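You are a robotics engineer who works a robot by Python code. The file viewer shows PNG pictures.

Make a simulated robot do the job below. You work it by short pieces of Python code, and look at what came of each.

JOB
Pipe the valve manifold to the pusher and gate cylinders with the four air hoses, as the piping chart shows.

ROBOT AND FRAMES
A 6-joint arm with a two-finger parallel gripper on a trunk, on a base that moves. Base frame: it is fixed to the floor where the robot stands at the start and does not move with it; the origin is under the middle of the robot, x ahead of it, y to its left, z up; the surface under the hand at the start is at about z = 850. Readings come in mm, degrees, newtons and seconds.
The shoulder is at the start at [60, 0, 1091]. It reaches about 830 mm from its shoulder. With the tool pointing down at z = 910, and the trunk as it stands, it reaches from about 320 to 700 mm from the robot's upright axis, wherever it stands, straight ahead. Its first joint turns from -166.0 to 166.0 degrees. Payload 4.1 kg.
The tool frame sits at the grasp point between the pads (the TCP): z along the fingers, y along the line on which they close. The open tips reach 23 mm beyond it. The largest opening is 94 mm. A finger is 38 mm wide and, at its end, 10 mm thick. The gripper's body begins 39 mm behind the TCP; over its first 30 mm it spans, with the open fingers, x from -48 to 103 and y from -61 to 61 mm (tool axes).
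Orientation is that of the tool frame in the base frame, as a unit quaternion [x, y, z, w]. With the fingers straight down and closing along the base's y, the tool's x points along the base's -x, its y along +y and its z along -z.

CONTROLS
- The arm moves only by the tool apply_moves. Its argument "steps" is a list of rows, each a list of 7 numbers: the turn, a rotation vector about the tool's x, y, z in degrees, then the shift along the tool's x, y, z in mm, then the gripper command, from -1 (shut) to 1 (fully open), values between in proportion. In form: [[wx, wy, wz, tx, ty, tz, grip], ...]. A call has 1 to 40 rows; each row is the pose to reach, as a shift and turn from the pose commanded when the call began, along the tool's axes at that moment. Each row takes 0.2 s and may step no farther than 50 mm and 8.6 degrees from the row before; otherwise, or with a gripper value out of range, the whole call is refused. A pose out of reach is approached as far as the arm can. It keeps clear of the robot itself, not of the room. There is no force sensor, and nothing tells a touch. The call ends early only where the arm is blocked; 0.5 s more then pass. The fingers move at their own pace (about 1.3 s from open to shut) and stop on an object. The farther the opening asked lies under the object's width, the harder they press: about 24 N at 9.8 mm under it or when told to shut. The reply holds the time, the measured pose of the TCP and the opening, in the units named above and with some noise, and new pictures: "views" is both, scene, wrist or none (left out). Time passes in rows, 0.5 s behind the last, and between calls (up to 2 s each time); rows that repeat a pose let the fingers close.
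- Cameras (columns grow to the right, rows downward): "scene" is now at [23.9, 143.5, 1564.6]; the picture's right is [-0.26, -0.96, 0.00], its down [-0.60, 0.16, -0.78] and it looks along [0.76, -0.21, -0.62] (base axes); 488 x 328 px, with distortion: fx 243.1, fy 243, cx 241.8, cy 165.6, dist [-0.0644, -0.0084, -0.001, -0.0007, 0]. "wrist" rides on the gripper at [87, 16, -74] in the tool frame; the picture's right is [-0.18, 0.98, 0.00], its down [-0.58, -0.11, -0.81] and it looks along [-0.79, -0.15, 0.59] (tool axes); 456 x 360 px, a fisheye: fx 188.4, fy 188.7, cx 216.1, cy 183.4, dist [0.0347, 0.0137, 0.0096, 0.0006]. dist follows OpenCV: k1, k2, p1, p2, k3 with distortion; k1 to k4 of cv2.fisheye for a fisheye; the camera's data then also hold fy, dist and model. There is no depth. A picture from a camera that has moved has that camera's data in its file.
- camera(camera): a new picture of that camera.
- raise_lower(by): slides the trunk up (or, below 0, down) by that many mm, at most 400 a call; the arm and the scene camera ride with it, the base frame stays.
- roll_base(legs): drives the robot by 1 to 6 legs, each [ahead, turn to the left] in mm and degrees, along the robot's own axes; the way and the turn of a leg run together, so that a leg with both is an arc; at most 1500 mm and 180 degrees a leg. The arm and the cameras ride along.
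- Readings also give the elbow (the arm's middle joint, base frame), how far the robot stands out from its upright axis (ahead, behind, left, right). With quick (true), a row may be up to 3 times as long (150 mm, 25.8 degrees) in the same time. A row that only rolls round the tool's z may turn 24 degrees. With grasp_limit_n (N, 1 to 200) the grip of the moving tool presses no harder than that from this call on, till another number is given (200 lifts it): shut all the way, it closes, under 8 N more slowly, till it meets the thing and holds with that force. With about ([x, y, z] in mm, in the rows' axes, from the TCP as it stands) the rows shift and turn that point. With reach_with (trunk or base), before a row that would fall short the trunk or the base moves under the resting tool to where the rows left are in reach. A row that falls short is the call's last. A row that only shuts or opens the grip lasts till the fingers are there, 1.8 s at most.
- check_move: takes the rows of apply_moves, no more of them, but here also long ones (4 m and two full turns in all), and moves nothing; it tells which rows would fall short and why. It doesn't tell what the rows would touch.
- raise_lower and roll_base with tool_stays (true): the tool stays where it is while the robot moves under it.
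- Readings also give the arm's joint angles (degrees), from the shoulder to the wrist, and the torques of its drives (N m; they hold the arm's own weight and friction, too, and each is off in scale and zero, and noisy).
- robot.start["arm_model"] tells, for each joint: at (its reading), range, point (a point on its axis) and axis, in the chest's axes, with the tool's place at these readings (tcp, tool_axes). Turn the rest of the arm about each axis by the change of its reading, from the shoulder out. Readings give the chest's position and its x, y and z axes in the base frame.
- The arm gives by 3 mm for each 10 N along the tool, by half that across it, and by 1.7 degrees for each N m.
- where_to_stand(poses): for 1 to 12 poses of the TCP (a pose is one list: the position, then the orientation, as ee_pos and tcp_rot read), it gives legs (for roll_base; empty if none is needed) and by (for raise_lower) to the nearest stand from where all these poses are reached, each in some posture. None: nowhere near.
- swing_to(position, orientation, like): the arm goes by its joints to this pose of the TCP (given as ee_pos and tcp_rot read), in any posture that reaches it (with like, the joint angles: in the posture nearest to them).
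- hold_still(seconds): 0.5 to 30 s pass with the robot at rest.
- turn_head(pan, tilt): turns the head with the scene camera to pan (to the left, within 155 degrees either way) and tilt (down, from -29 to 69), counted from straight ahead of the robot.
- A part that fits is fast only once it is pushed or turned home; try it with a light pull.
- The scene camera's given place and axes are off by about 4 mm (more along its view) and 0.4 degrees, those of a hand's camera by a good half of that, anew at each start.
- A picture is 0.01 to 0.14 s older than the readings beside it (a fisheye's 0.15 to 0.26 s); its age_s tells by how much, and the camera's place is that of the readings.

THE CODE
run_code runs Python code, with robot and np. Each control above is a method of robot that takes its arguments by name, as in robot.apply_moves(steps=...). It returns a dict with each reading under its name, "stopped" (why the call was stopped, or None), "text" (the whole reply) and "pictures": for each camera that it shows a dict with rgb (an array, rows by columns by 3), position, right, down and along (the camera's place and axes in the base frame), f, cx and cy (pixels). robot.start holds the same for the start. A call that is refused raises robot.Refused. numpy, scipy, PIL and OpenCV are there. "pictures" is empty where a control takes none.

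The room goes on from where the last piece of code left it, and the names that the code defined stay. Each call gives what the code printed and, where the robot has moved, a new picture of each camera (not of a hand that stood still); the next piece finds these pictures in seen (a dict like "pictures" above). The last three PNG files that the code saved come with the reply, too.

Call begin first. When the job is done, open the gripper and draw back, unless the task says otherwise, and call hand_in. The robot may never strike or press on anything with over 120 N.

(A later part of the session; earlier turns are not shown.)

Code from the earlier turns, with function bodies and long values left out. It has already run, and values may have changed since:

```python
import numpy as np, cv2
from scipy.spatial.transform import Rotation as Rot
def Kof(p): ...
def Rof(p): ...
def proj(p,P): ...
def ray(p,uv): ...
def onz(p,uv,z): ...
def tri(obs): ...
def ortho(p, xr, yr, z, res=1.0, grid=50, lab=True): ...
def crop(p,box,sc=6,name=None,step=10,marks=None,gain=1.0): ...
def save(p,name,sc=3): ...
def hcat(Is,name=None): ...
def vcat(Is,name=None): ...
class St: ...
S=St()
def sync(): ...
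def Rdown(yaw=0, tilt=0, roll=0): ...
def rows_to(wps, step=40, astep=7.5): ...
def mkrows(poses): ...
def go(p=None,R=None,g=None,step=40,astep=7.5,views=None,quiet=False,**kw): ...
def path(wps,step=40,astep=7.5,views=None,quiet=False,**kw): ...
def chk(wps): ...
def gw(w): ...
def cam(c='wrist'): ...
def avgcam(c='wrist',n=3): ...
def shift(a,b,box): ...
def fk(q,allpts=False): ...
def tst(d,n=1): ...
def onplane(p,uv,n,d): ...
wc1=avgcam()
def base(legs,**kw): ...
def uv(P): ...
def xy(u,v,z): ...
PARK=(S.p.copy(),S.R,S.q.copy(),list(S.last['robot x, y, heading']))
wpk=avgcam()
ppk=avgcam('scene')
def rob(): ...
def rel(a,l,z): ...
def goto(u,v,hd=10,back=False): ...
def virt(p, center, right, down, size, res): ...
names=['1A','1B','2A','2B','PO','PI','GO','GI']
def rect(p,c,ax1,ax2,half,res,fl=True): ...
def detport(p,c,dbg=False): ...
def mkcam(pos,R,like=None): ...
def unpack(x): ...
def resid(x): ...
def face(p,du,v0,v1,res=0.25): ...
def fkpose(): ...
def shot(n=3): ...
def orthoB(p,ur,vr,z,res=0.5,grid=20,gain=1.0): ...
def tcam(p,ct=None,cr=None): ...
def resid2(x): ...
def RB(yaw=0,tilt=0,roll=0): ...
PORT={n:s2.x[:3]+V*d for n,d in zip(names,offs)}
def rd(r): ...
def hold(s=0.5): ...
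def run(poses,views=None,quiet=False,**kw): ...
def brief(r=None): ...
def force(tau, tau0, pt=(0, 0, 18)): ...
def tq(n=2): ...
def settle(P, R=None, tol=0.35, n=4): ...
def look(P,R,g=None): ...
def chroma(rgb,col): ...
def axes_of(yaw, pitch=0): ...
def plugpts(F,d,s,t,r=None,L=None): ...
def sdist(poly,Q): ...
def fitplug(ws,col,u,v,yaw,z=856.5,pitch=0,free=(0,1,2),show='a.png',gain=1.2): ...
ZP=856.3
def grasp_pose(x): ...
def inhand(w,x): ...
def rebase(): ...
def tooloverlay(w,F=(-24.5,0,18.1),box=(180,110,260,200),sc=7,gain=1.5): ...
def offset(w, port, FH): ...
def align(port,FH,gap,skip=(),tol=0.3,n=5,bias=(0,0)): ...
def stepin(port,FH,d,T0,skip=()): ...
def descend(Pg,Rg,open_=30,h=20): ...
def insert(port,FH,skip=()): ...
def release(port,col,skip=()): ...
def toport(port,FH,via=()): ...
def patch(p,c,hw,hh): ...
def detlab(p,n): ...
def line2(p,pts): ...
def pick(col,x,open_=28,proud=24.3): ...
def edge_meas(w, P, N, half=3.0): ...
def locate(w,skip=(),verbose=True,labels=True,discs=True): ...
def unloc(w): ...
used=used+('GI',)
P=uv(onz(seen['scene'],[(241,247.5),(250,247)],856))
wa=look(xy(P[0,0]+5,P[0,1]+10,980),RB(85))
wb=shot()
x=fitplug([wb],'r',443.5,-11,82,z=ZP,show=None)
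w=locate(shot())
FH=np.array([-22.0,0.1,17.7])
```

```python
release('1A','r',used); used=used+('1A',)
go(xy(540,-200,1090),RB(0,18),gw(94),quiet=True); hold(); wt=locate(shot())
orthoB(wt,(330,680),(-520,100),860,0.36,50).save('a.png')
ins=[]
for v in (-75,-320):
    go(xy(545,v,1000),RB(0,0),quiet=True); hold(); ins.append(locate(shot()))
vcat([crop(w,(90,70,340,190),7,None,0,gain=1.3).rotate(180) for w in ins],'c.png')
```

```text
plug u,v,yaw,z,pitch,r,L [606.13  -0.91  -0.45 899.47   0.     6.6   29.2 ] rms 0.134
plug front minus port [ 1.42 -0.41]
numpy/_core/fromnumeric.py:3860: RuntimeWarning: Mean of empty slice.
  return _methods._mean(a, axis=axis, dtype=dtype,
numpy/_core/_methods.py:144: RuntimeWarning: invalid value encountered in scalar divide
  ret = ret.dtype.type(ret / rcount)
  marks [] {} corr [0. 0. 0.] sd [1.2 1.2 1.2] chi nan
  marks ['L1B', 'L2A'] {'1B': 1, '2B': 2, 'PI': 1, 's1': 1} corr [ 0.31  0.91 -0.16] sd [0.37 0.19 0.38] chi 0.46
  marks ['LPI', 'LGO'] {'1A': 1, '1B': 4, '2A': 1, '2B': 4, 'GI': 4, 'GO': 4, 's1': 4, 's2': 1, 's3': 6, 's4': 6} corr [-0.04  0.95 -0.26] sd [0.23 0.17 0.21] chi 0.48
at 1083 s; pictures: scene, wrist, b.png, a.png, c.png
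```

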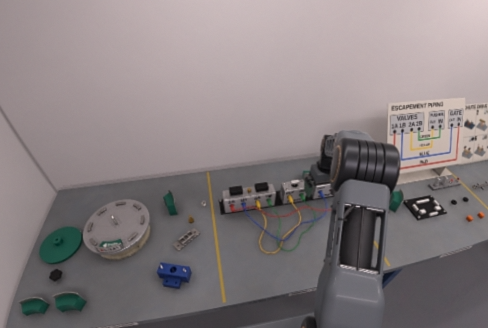

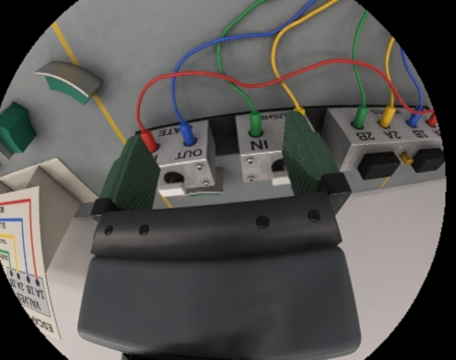

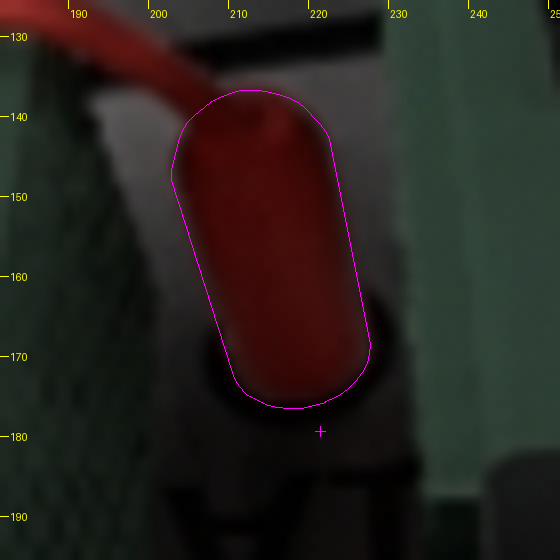

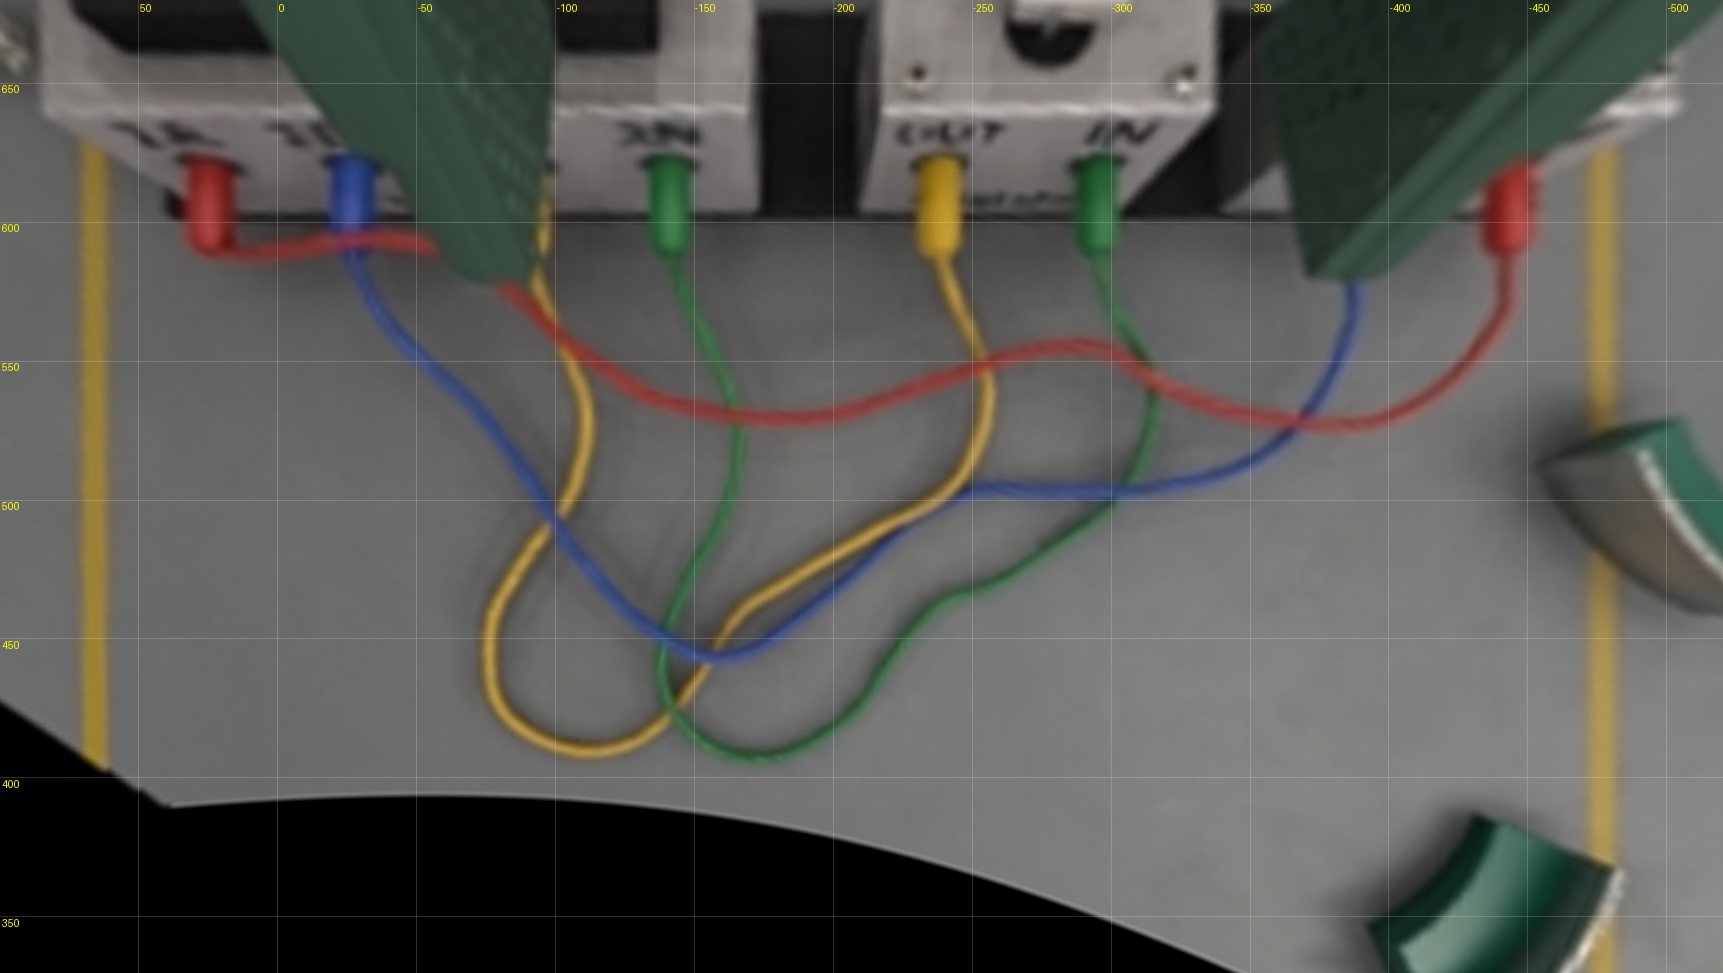

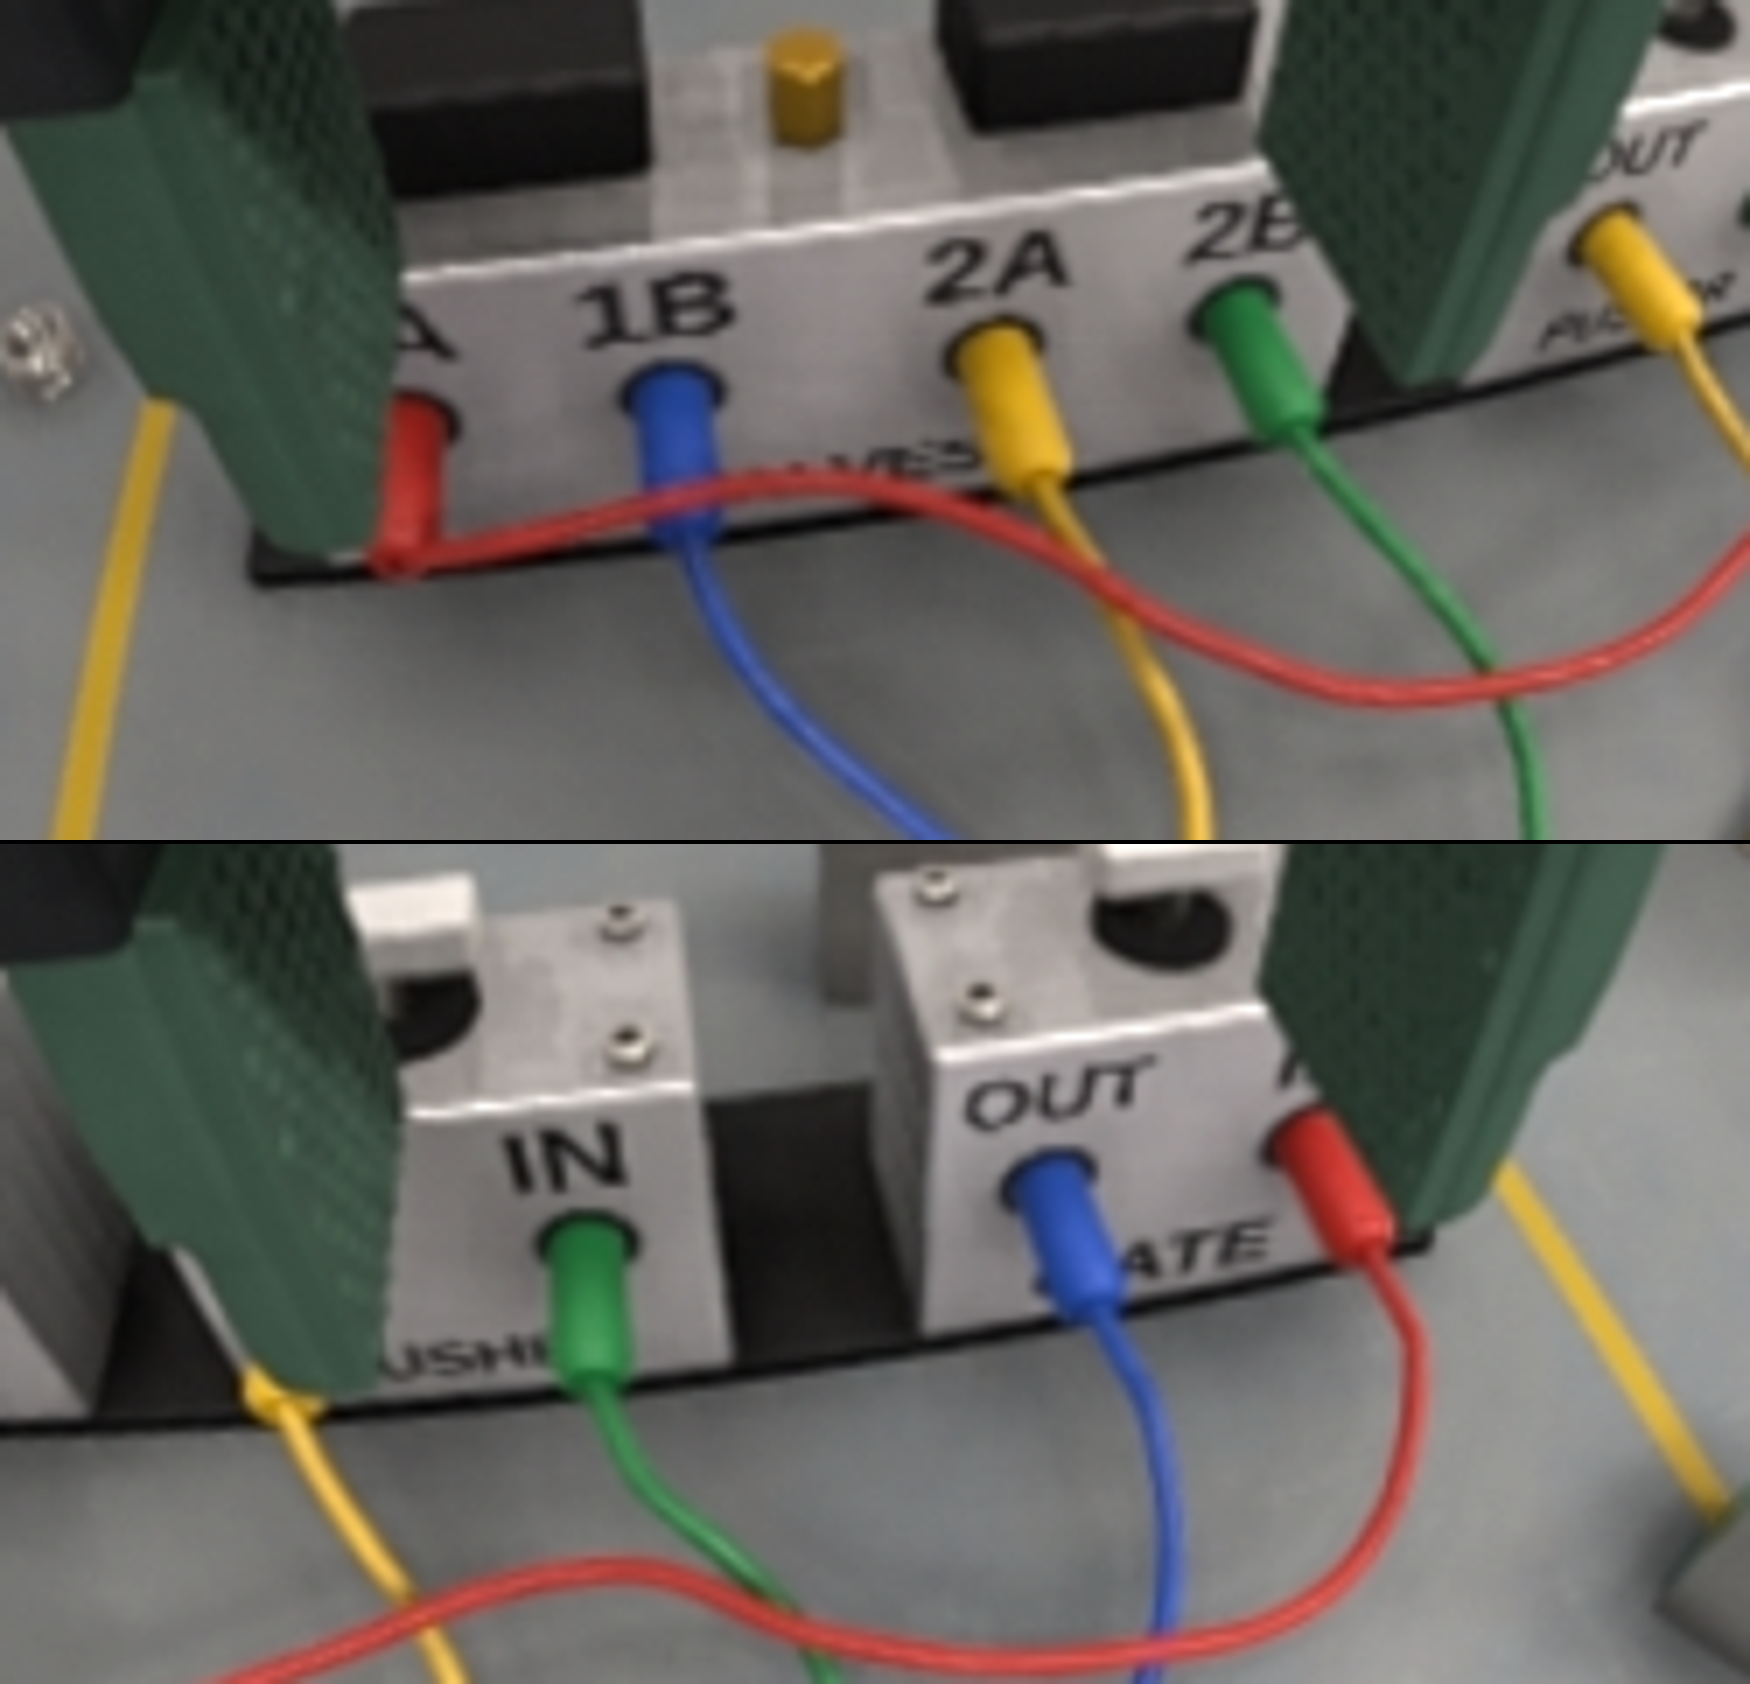

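```python
go(xy(500,-250,1080),RB(0),gw(60),quiet=True)
o,h=rob(); go(rel(400,-60,1250),Rdown(h),quiet=True); go(None,Rdown(h+93.4),quiet=True)
def bmove(legs):
    r=rd(robot.roll_base(legs=legs)); sync(); o,h=rob(); print('robot',uv(o).round(1),h,r['stopped']); return r
def goto(u,v,hd):
    o,h=rob(); d=xy(u,v,0)-o; a=np.degrees(np.arctan2(d[1],d[0])); wr=lambda x:float((x+180)%360-180)
    t=wr(a-h)
    if t>150: t-=360
    legs=([[0,t/2],[0,t/2]] if abs(t)>170 else [[0,t]])+[[float(np.linalg.norm(d[:2])),0],[0,wr(hd-a)]]
    return bmove(legs)
bmove([[-520,0]])
robot.turn_head(pan=0,tilt=45)
goto(-1000,2,-171)
p=avgcam('scene'); save(p,'a.png',3)
```

```text
robot [-516.9  -79.2    0. ] 9.4 None
robot [-994.4   68.2    0. ] -178.3 None
at 1105 s; pictures: scene, wrist, a.png
```

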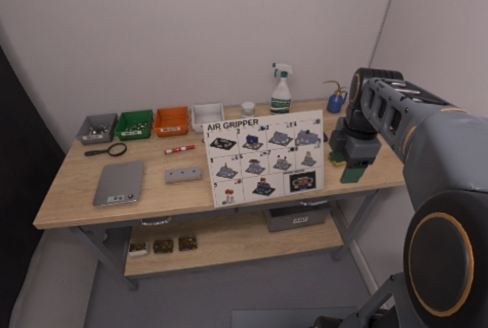

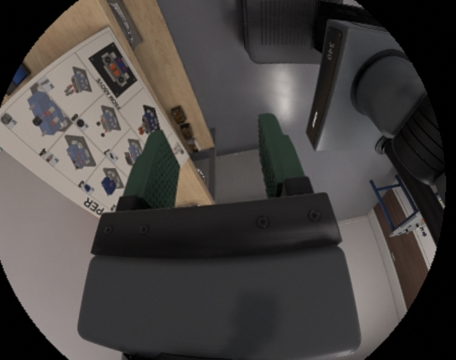

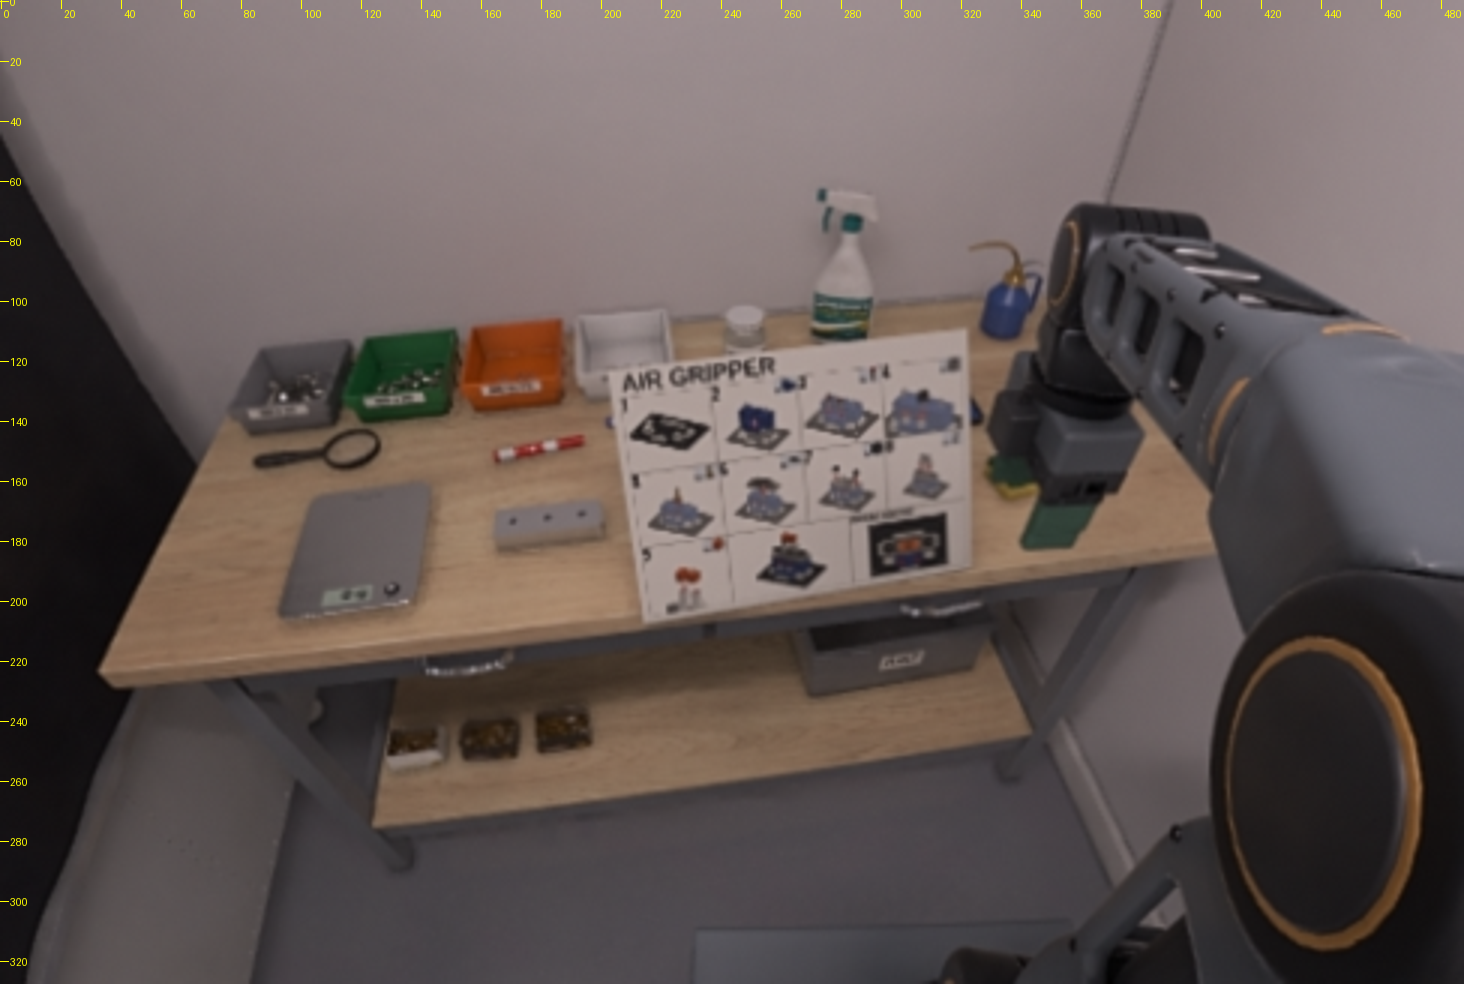

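```python
import inspect
sync()
print(rob()); print(brief())
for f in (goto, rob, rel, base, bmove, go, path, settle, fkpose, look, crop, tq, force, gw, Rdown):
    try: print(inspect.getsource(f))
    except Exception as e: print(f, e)
```

```text
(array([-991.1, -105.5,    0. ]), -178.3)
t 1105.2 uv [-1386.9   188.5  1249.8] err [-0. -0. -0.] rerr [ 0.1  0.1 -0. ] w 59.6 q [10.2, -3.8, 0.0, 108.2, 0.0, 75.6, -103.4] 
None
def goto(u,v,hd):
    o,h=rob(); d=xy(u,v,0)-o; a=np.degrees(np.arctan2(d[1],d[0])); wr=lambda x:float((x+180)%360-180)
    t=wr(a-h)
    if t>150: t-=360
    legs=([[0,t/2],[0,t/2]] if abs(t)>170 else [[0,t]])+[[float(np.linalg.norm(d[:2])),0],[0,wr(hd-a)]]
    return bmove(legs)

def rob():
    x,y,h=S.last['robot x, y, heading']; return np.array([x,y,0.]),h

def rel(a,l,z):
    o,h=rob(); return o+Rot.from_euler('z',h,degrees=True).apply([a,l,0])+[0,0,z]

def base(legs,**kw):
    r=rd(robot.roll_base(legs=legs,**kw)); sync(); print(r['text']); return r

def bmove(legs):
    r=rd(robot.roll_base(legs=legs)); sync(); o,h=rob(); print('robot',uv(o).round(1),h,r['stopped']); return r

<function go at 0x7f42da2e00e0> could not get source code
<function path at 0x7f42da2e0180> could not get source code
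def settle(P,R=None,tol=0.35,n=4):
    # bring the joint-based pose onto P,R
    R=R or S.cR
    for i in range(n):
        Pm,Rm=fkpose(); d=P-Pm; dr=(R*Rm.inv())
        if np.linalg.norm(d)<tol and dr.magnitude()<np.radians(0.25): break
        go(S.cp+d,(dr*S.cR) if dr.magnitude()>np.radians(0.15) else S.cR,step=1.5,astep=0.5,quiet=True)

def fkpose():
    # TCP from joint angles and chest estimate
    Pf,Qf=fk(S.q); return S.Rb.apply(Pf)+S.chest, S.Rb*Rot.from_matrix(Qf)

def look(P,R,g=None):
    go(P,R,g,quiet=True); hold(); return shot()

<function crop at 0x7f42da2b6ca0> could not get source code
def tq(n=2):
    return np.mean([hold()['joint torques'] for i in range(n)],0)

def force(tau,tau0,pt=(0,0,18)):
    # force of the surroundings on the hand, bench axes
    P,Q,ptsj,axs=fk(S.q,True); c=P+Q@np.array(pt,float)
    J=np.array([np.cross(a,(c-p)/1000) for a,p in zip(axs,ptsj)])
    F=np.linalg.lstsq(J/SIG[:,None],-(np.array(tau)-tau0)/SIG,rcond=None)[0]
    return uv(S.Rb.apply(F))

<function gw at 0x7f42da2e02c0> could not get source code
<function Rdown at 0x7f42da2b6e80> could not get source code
at 1105 s; pictures: none, as the robot has not moved
```

```python
print(PARK)
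o,h=rob(); print(uv(o),h)
p=cam('scene'); save(p,'a.png',2)
save(ppk,'b.png',2); save(wpk,'c.png',2)
```

```text
(array([-1694.7,  -217.7,  1139.6]), Rotation.from_matrix(array([[-0.22308534,  0.84536654,  0.48537443],
                            [ 0.97479759,  0.19264181,  0.1125113 ],
                            [ 0.00160988,  0.49824145, -0.86703683]])), array([  6.7,  33.2,   0. ,  80.8,  -5.1,  95.5, -99.5]), [-1197.3, -205.1, -171.0])
[-994.36284675   68.20549094    0.        ] -178.3
at 1105 s; pictures: a.png, b.png, c.png
```

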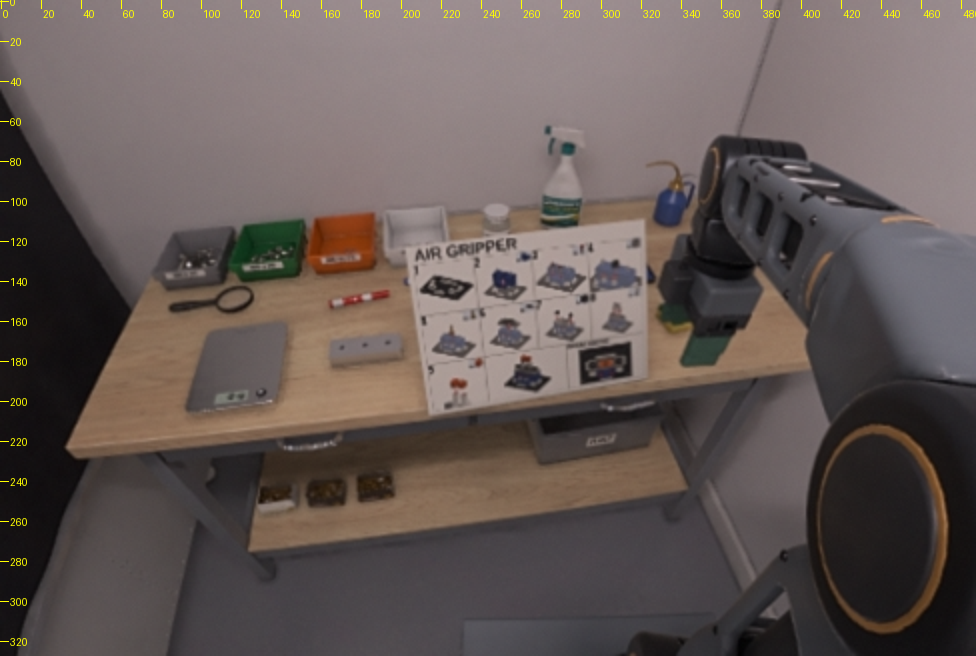

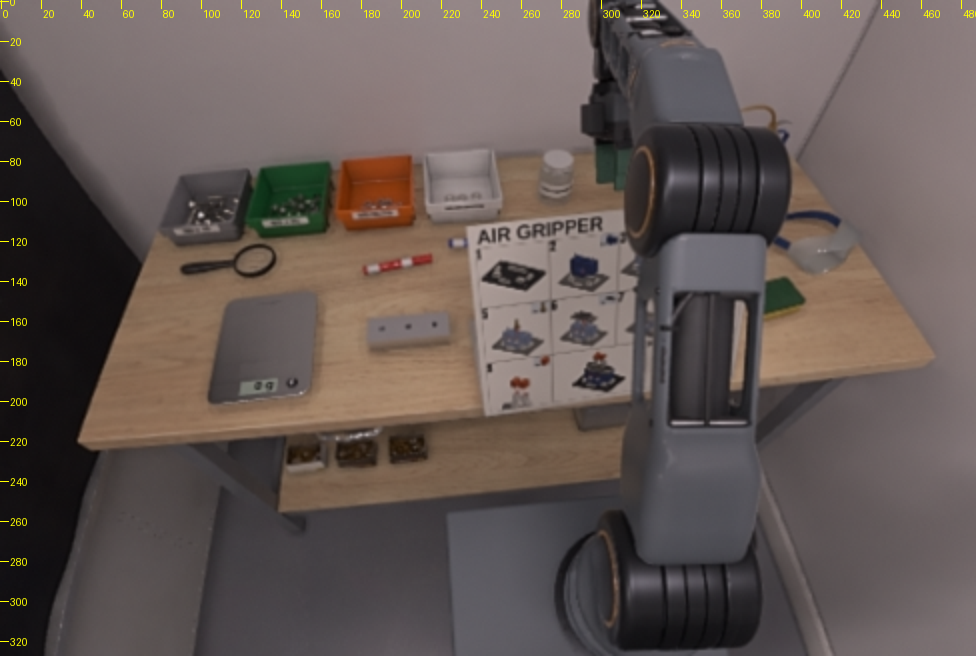

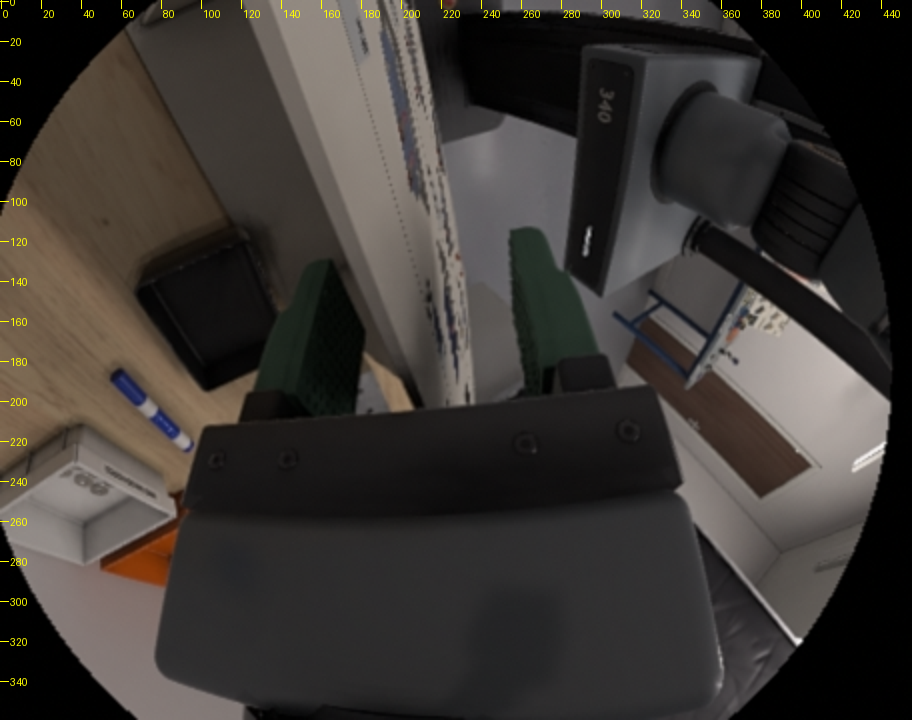

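```python
r=goto(-1215,6,-171)
print(rob()); brief()
Pp,Rp=PARK[0],PARK[1]
pre=Pp-85*Rp.apply([0,0,1]); print(pre,uv(pre))
print(chk([(pre+[0,0,20],Rp),(pre,Rp),(Pp,Rp),(Pp+[0,0,70],Rp)]))
```

```text
robot [-1213.8     4.9     0. ] -170.2 None
(array([-1196.2,  -205.9,     0. ]), -170.2)
t 1109.2 uv [-1619.6    65.6  1251. ] err [0. 0. 0.] rerr [ 0.1 -0.1 -0. ] w 59.6 q [10.2, -3.8, 0.0, 108.2, 0.0, 75.6, -103.5] 
[-1735.95682672  -227.26346056  1213.29813072] [-1749.04762762    77.63492153  1213.29813072]
every row is in reach
{'stopped': None, 'text': 'every row is in reach', 'every row is in reach': '', 'pictures': {}}
at 1109 s; pictures: scene, wrist
```

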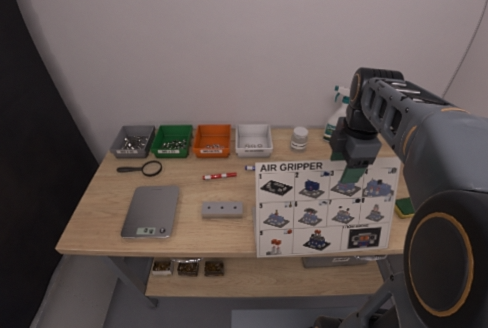

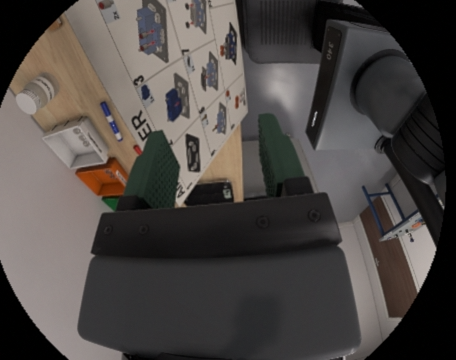

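```python
go(pre+[0,0,15],Rp,gw(60),quiet=True)
go(Pp-62*Rp.apply([0,0,1]),Rp,gw(60),step=10,quiet=True); hold()
brief()
w=cam('wrist'); save(w,'a.png',2); save(wc1,'b.png',2)
```

```text
t 1112.2 uv [-1736.6    78.   1196.8] err [ 1.  -0.2  3.5] rerr [0.2 0.1 0.1] w 59.6 q [7.2, 37.2, 0.0, 65.5, -5.3, 106.5, -100.1]
at 1112 s; pictures: scene, wrist, a.png, b.png
```

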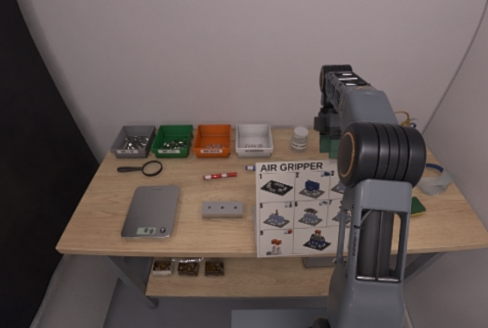

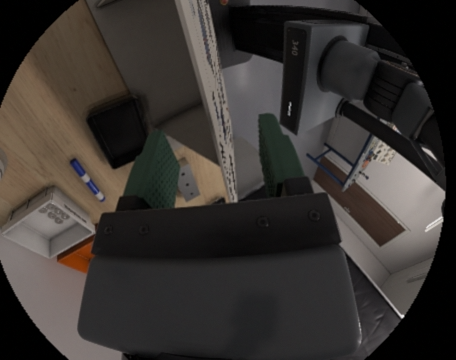

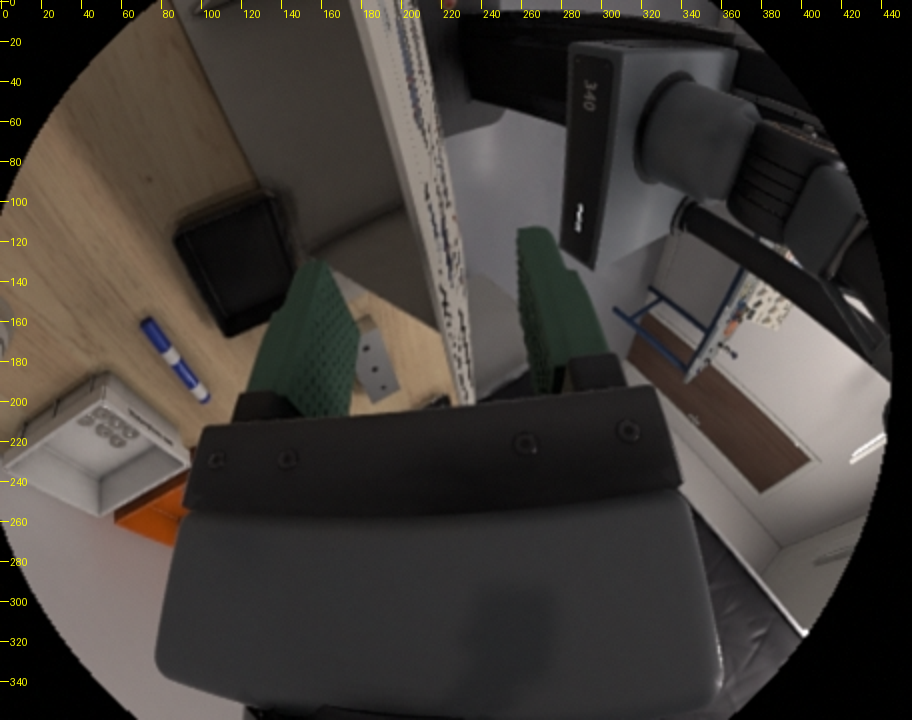

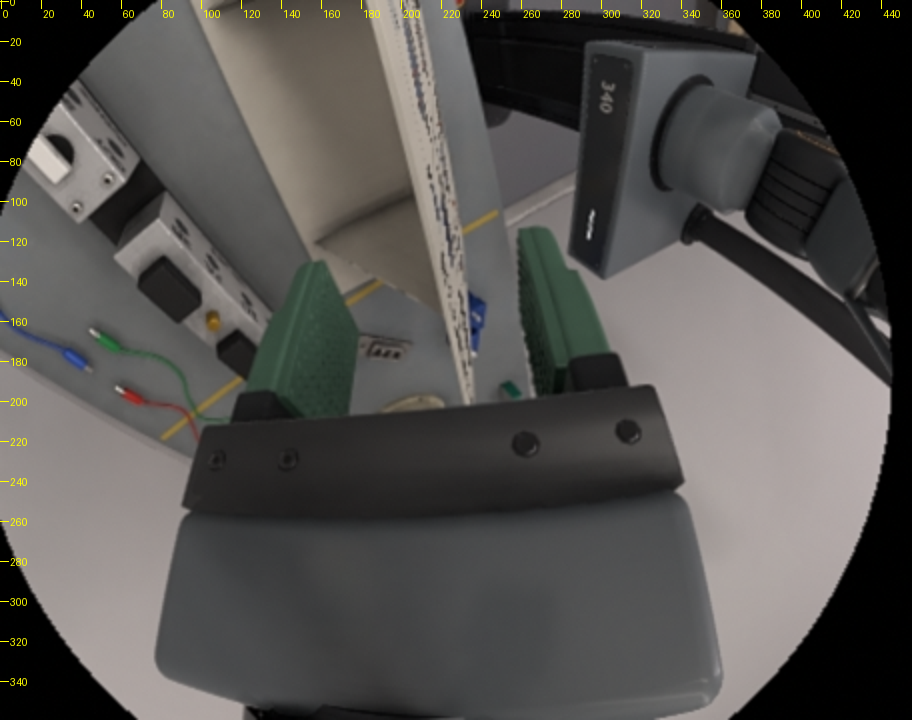

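```python
go(Pp-15*Rp.apply([0,0,1]),Rp,gw(55),step=6,quiet=True)
go(Pp,Rp,gw(55),step=2.5,quiet=True); hold()
brief(); print(S.p-Pp)
w=cam('wrist')
from PIL import Image
a=w['rgb'].astype(float); b=wpk['rgb'].astype(float)
mix=np.dstack([a.mean(2),b.mean(2),b.mean(2)]); mix=np.clip(mix*1.6,0,255).astype(np.uint8)
Image.fromarray(mix).resize((912*3//2,720*3//2),Image.LANCZOS).save('a.png')
```

```text
t 1116.1 uv [-1706.4    79.9  1141.4] err [0.4 0.  1.8] rerr [0.2 0.1 0.1] w 54.7 q [7.8, 33.6, 0.0, 81.0, -5.4, 94.6, -99.5] 
[0.1 0.  1. ]
at 1116 s; pictures: scene, wrist, a.png
```

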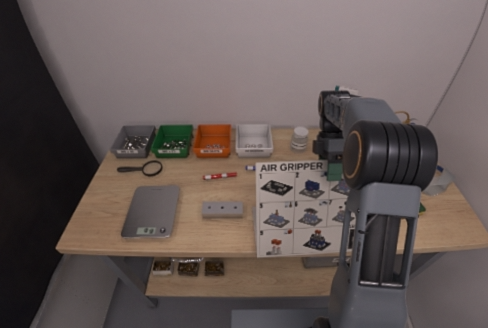

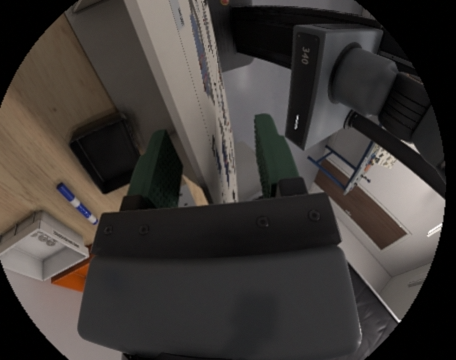

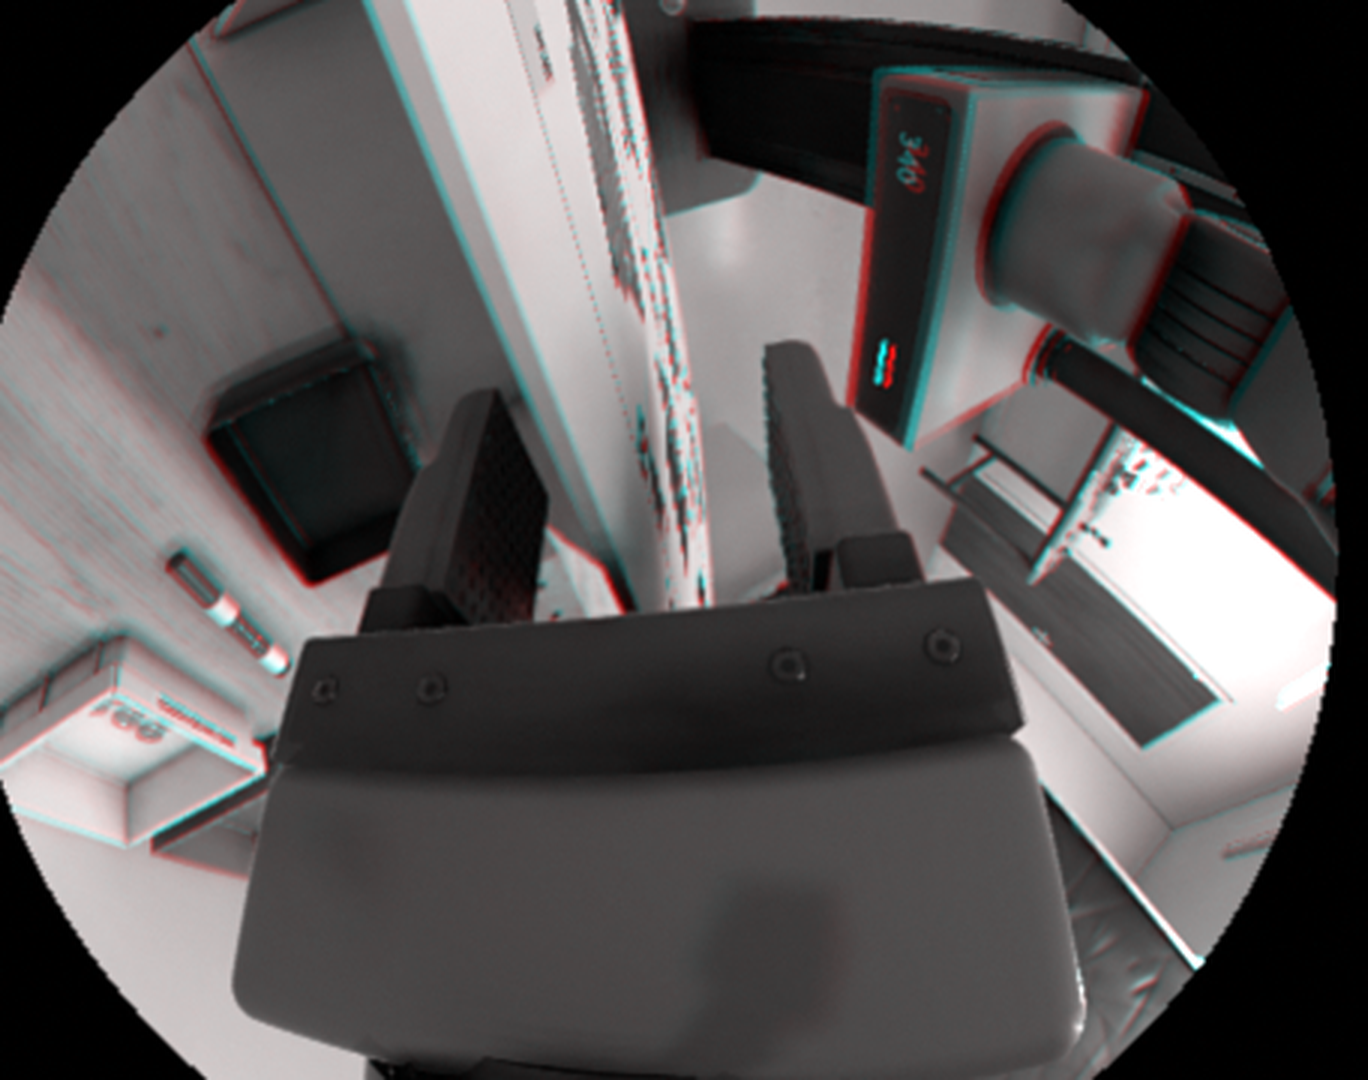

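```python
go(S.cp+[0,0,-1.2],S.cR,gw(20),step=1,quiet=True)
r=rd(robot.apply_moves(steps=[[0,0,0,0,0,0,gw(10)],[0,0,0,0,0,0,-1],[0,0,0,0,0,0,-1]],grasp_limit_n=200))
go(S.cp,S.cR,-1,quiet=True); hold(); brief()
G2=(S.p.copy(),S.R)
go(S.cp+[0,0,12],S.cR,-1,step=3,quiet=True); hold(); brief()
go(S.cp+[0,0,38],S.cR,-1,step=8,quiet=True); hold(); brief()
p=cam('scene'); save(p,'a.png',2); w=cam('wrist'); save(w,'b.png',2)
```

```text
t 1119.6 uv [-1706.6    80.8  1140.1] err [0.1 0.9 1.7] rerr [-0.1 -0.  -0. ] w 2.7 q [7.9, 34.0, 0.0, 80.7, -5.4, 94.8, -99.7] 
t 1121.2 uv [-1705.7    80.8  1152.6] err [1.1 0.9 2.2] rerr [ 0.2  0.1 -0. ] w 2.7 q [7.9, 32.9, 0.0, 80.2, -5.4, 96.1, -99.8] 
t 1123.1 uv [-1707.     81.8  1190.1] err [-0.3  1.9  1.7] rerr [ 0.3  0.  -0.1] w 2.7 q [8.0, 31.3, 0.0, 76.2, -5.5, 101.6, -100.5]
at 1123 s; pictures: scene, wrist, a.png, b.png
```

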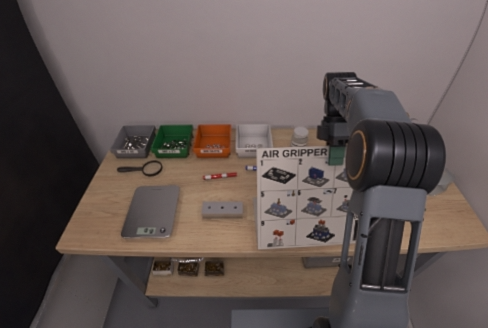

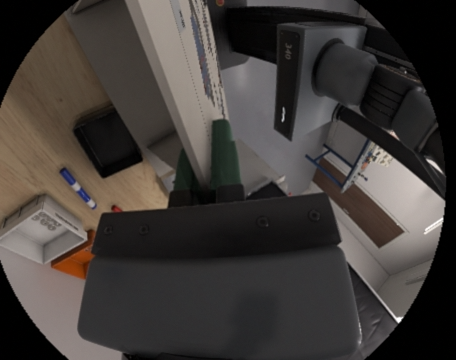

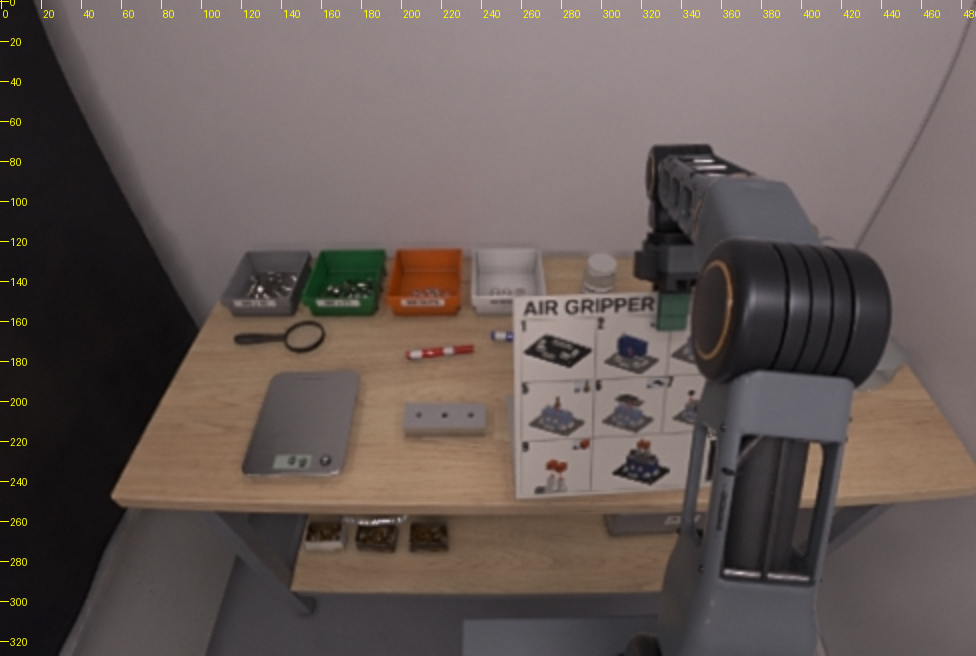

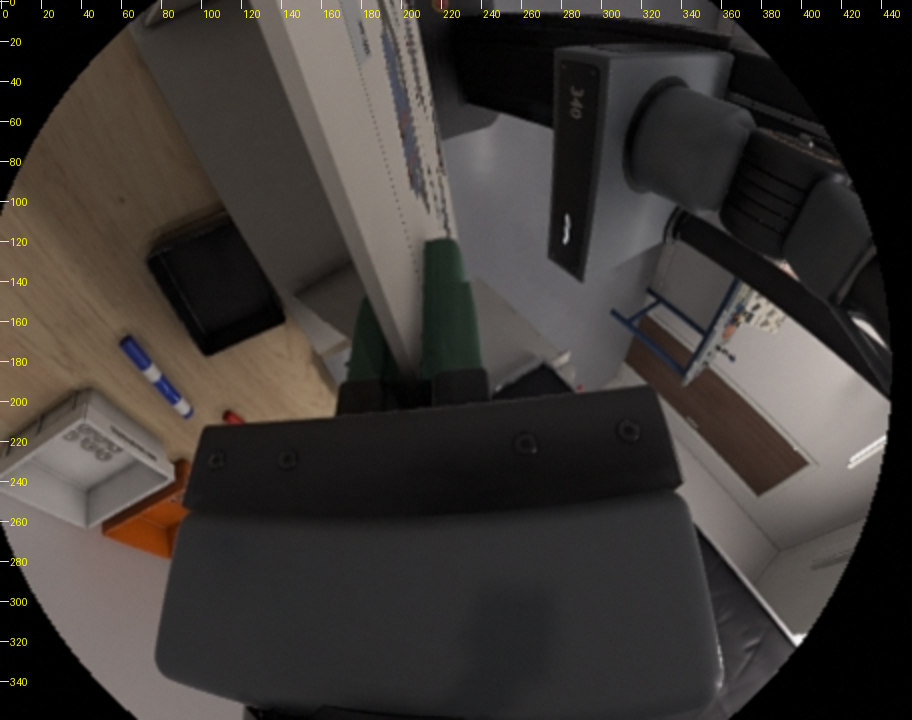

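```python
o,h=rob(); fw=Rot.from_euler('z',h,degrees=True).apply([1,0,0])
go(S.cp+[0,0,28]-fw*22,S.cR,-1,step=8,quiet=True); hold(); brief()
r=bmove([[-480,0]]); brief()
p=cam('scene'); save(p,'a.png',2)
```

```text
t 1125.0 uv [-1685.4    79.9  1218.5] err [-0.6  0.1  2.1] rerr [0.  0.  0.1] w 2.7 q [8.1, 26.1, 0.0, 79.4, -5.7, 103.8, -100.8] 
robot [-737.2    4.1    0. ] -170.3 None
t 1127.7 uv [-1207.3    82.8  1218. ] err [0. 0. 0.] rerr [-0.2 -0.  -0. ] w 2.7 q [8.1, 26.1, 0.0, 79.5, -5.7, 103.8, -100.8]
at 1128 s; pictures: scene, wrist, a.png
```

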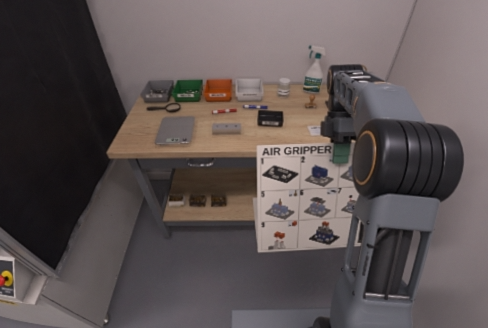

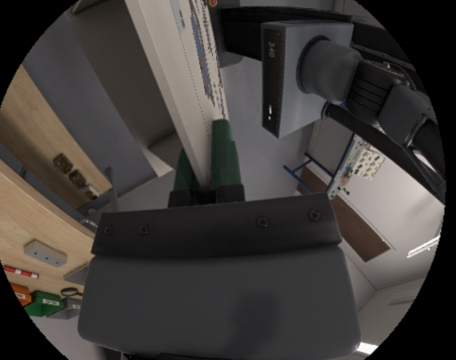

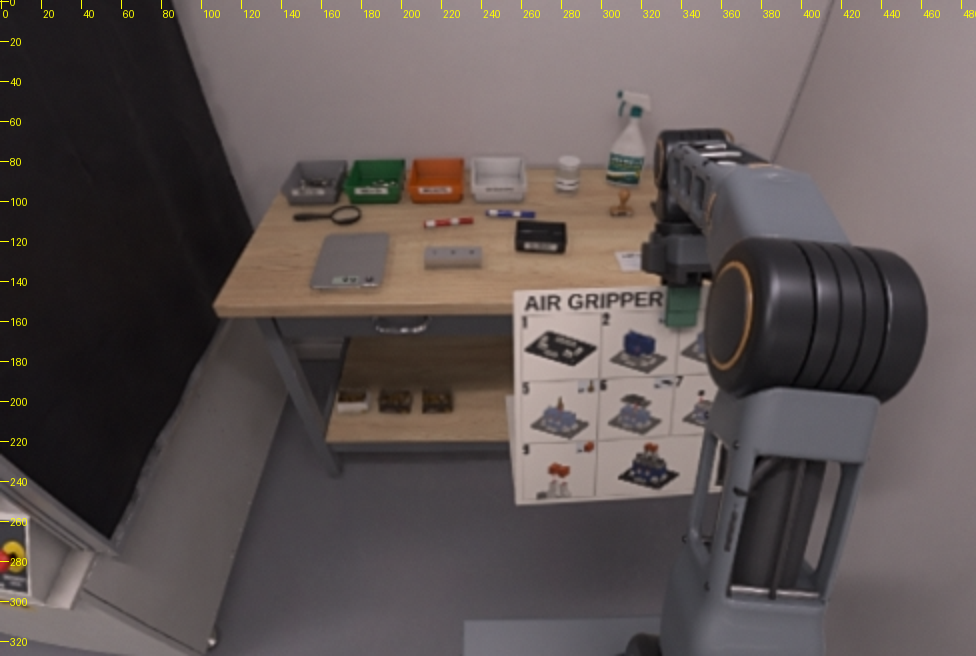

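```python
r=bmove([[0,87],[0,86]]); brief()
o,h=rob(); print(uv(o),h)
p=cam('scene'); save(p,'a.png',2)
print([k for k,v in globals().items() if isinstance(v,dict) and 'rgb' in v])
```

```text
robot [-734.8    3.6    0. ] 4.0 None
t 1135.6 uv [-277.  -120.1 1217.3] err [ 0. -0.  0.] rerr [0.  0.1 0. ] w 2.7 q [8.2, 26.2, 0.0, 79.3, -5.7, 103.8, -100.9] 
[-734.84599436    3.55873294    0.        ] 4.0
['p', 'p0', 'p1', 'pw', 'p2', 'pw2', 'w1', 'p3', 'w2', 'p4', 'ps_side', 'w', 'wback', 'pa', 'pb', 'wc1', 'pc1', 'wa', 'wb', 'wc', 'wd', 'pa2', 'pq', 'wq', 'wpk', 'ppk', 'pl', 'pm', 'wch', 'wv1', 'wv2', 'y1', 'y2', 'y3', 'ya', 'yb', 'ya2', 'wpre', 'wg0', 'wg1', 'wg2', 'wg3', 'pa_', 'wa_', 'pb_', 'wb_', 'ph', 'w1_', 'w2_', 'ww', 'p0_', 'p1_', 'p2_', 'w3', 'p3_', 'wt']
at 1136 s; pictures: scene, wrist, a.png
```

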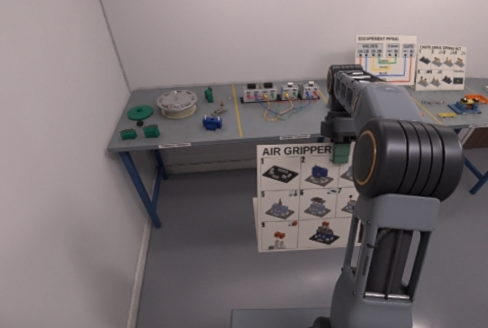

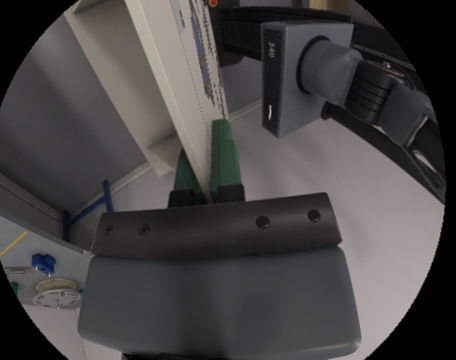

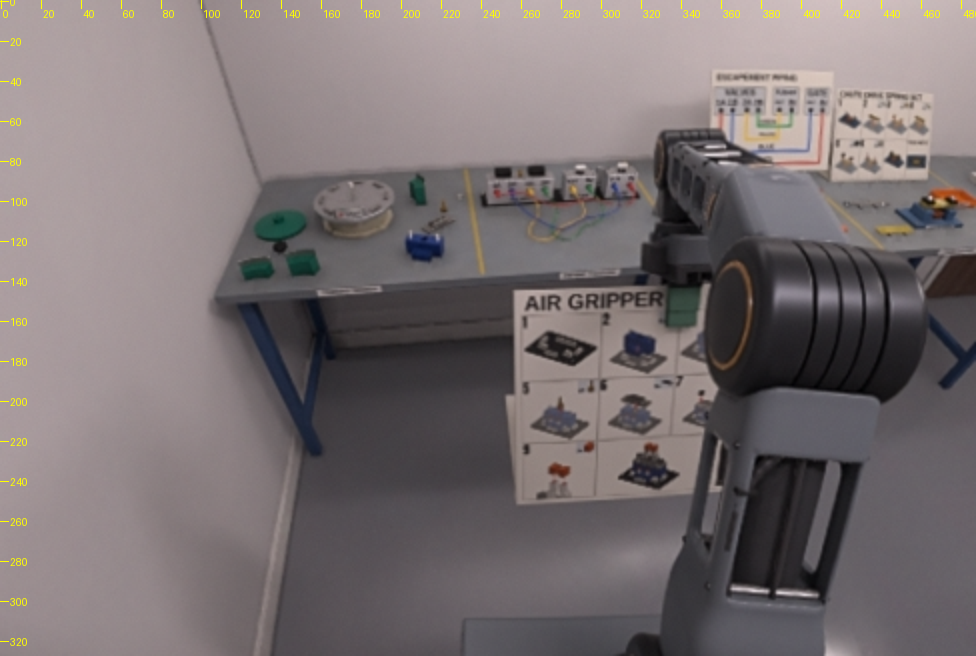

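```python
r=bmove([[420,0]]); brief()
p=avgcam('scene',3); save(p,'a.png',2)
import inspect
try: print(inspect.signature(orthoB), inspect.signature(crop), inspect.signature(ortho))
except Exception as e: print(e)
im=orthoB(p,(250,700),(-550,300),850,0.7,50)
print(type(im))
```

```text
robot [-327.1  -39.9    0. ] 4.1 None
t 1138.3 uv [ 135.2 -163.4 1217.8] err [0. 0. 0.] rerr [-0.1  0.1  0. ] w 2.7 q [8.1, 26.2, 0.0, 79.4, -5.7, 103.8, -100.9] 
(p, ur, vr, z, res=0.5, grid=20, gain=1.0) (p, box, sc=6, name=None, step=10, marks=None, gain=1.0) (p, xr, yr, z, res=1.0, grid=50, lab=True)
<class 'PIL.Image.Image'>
at 1138 s; pictures: scene, wrist, a.png
```

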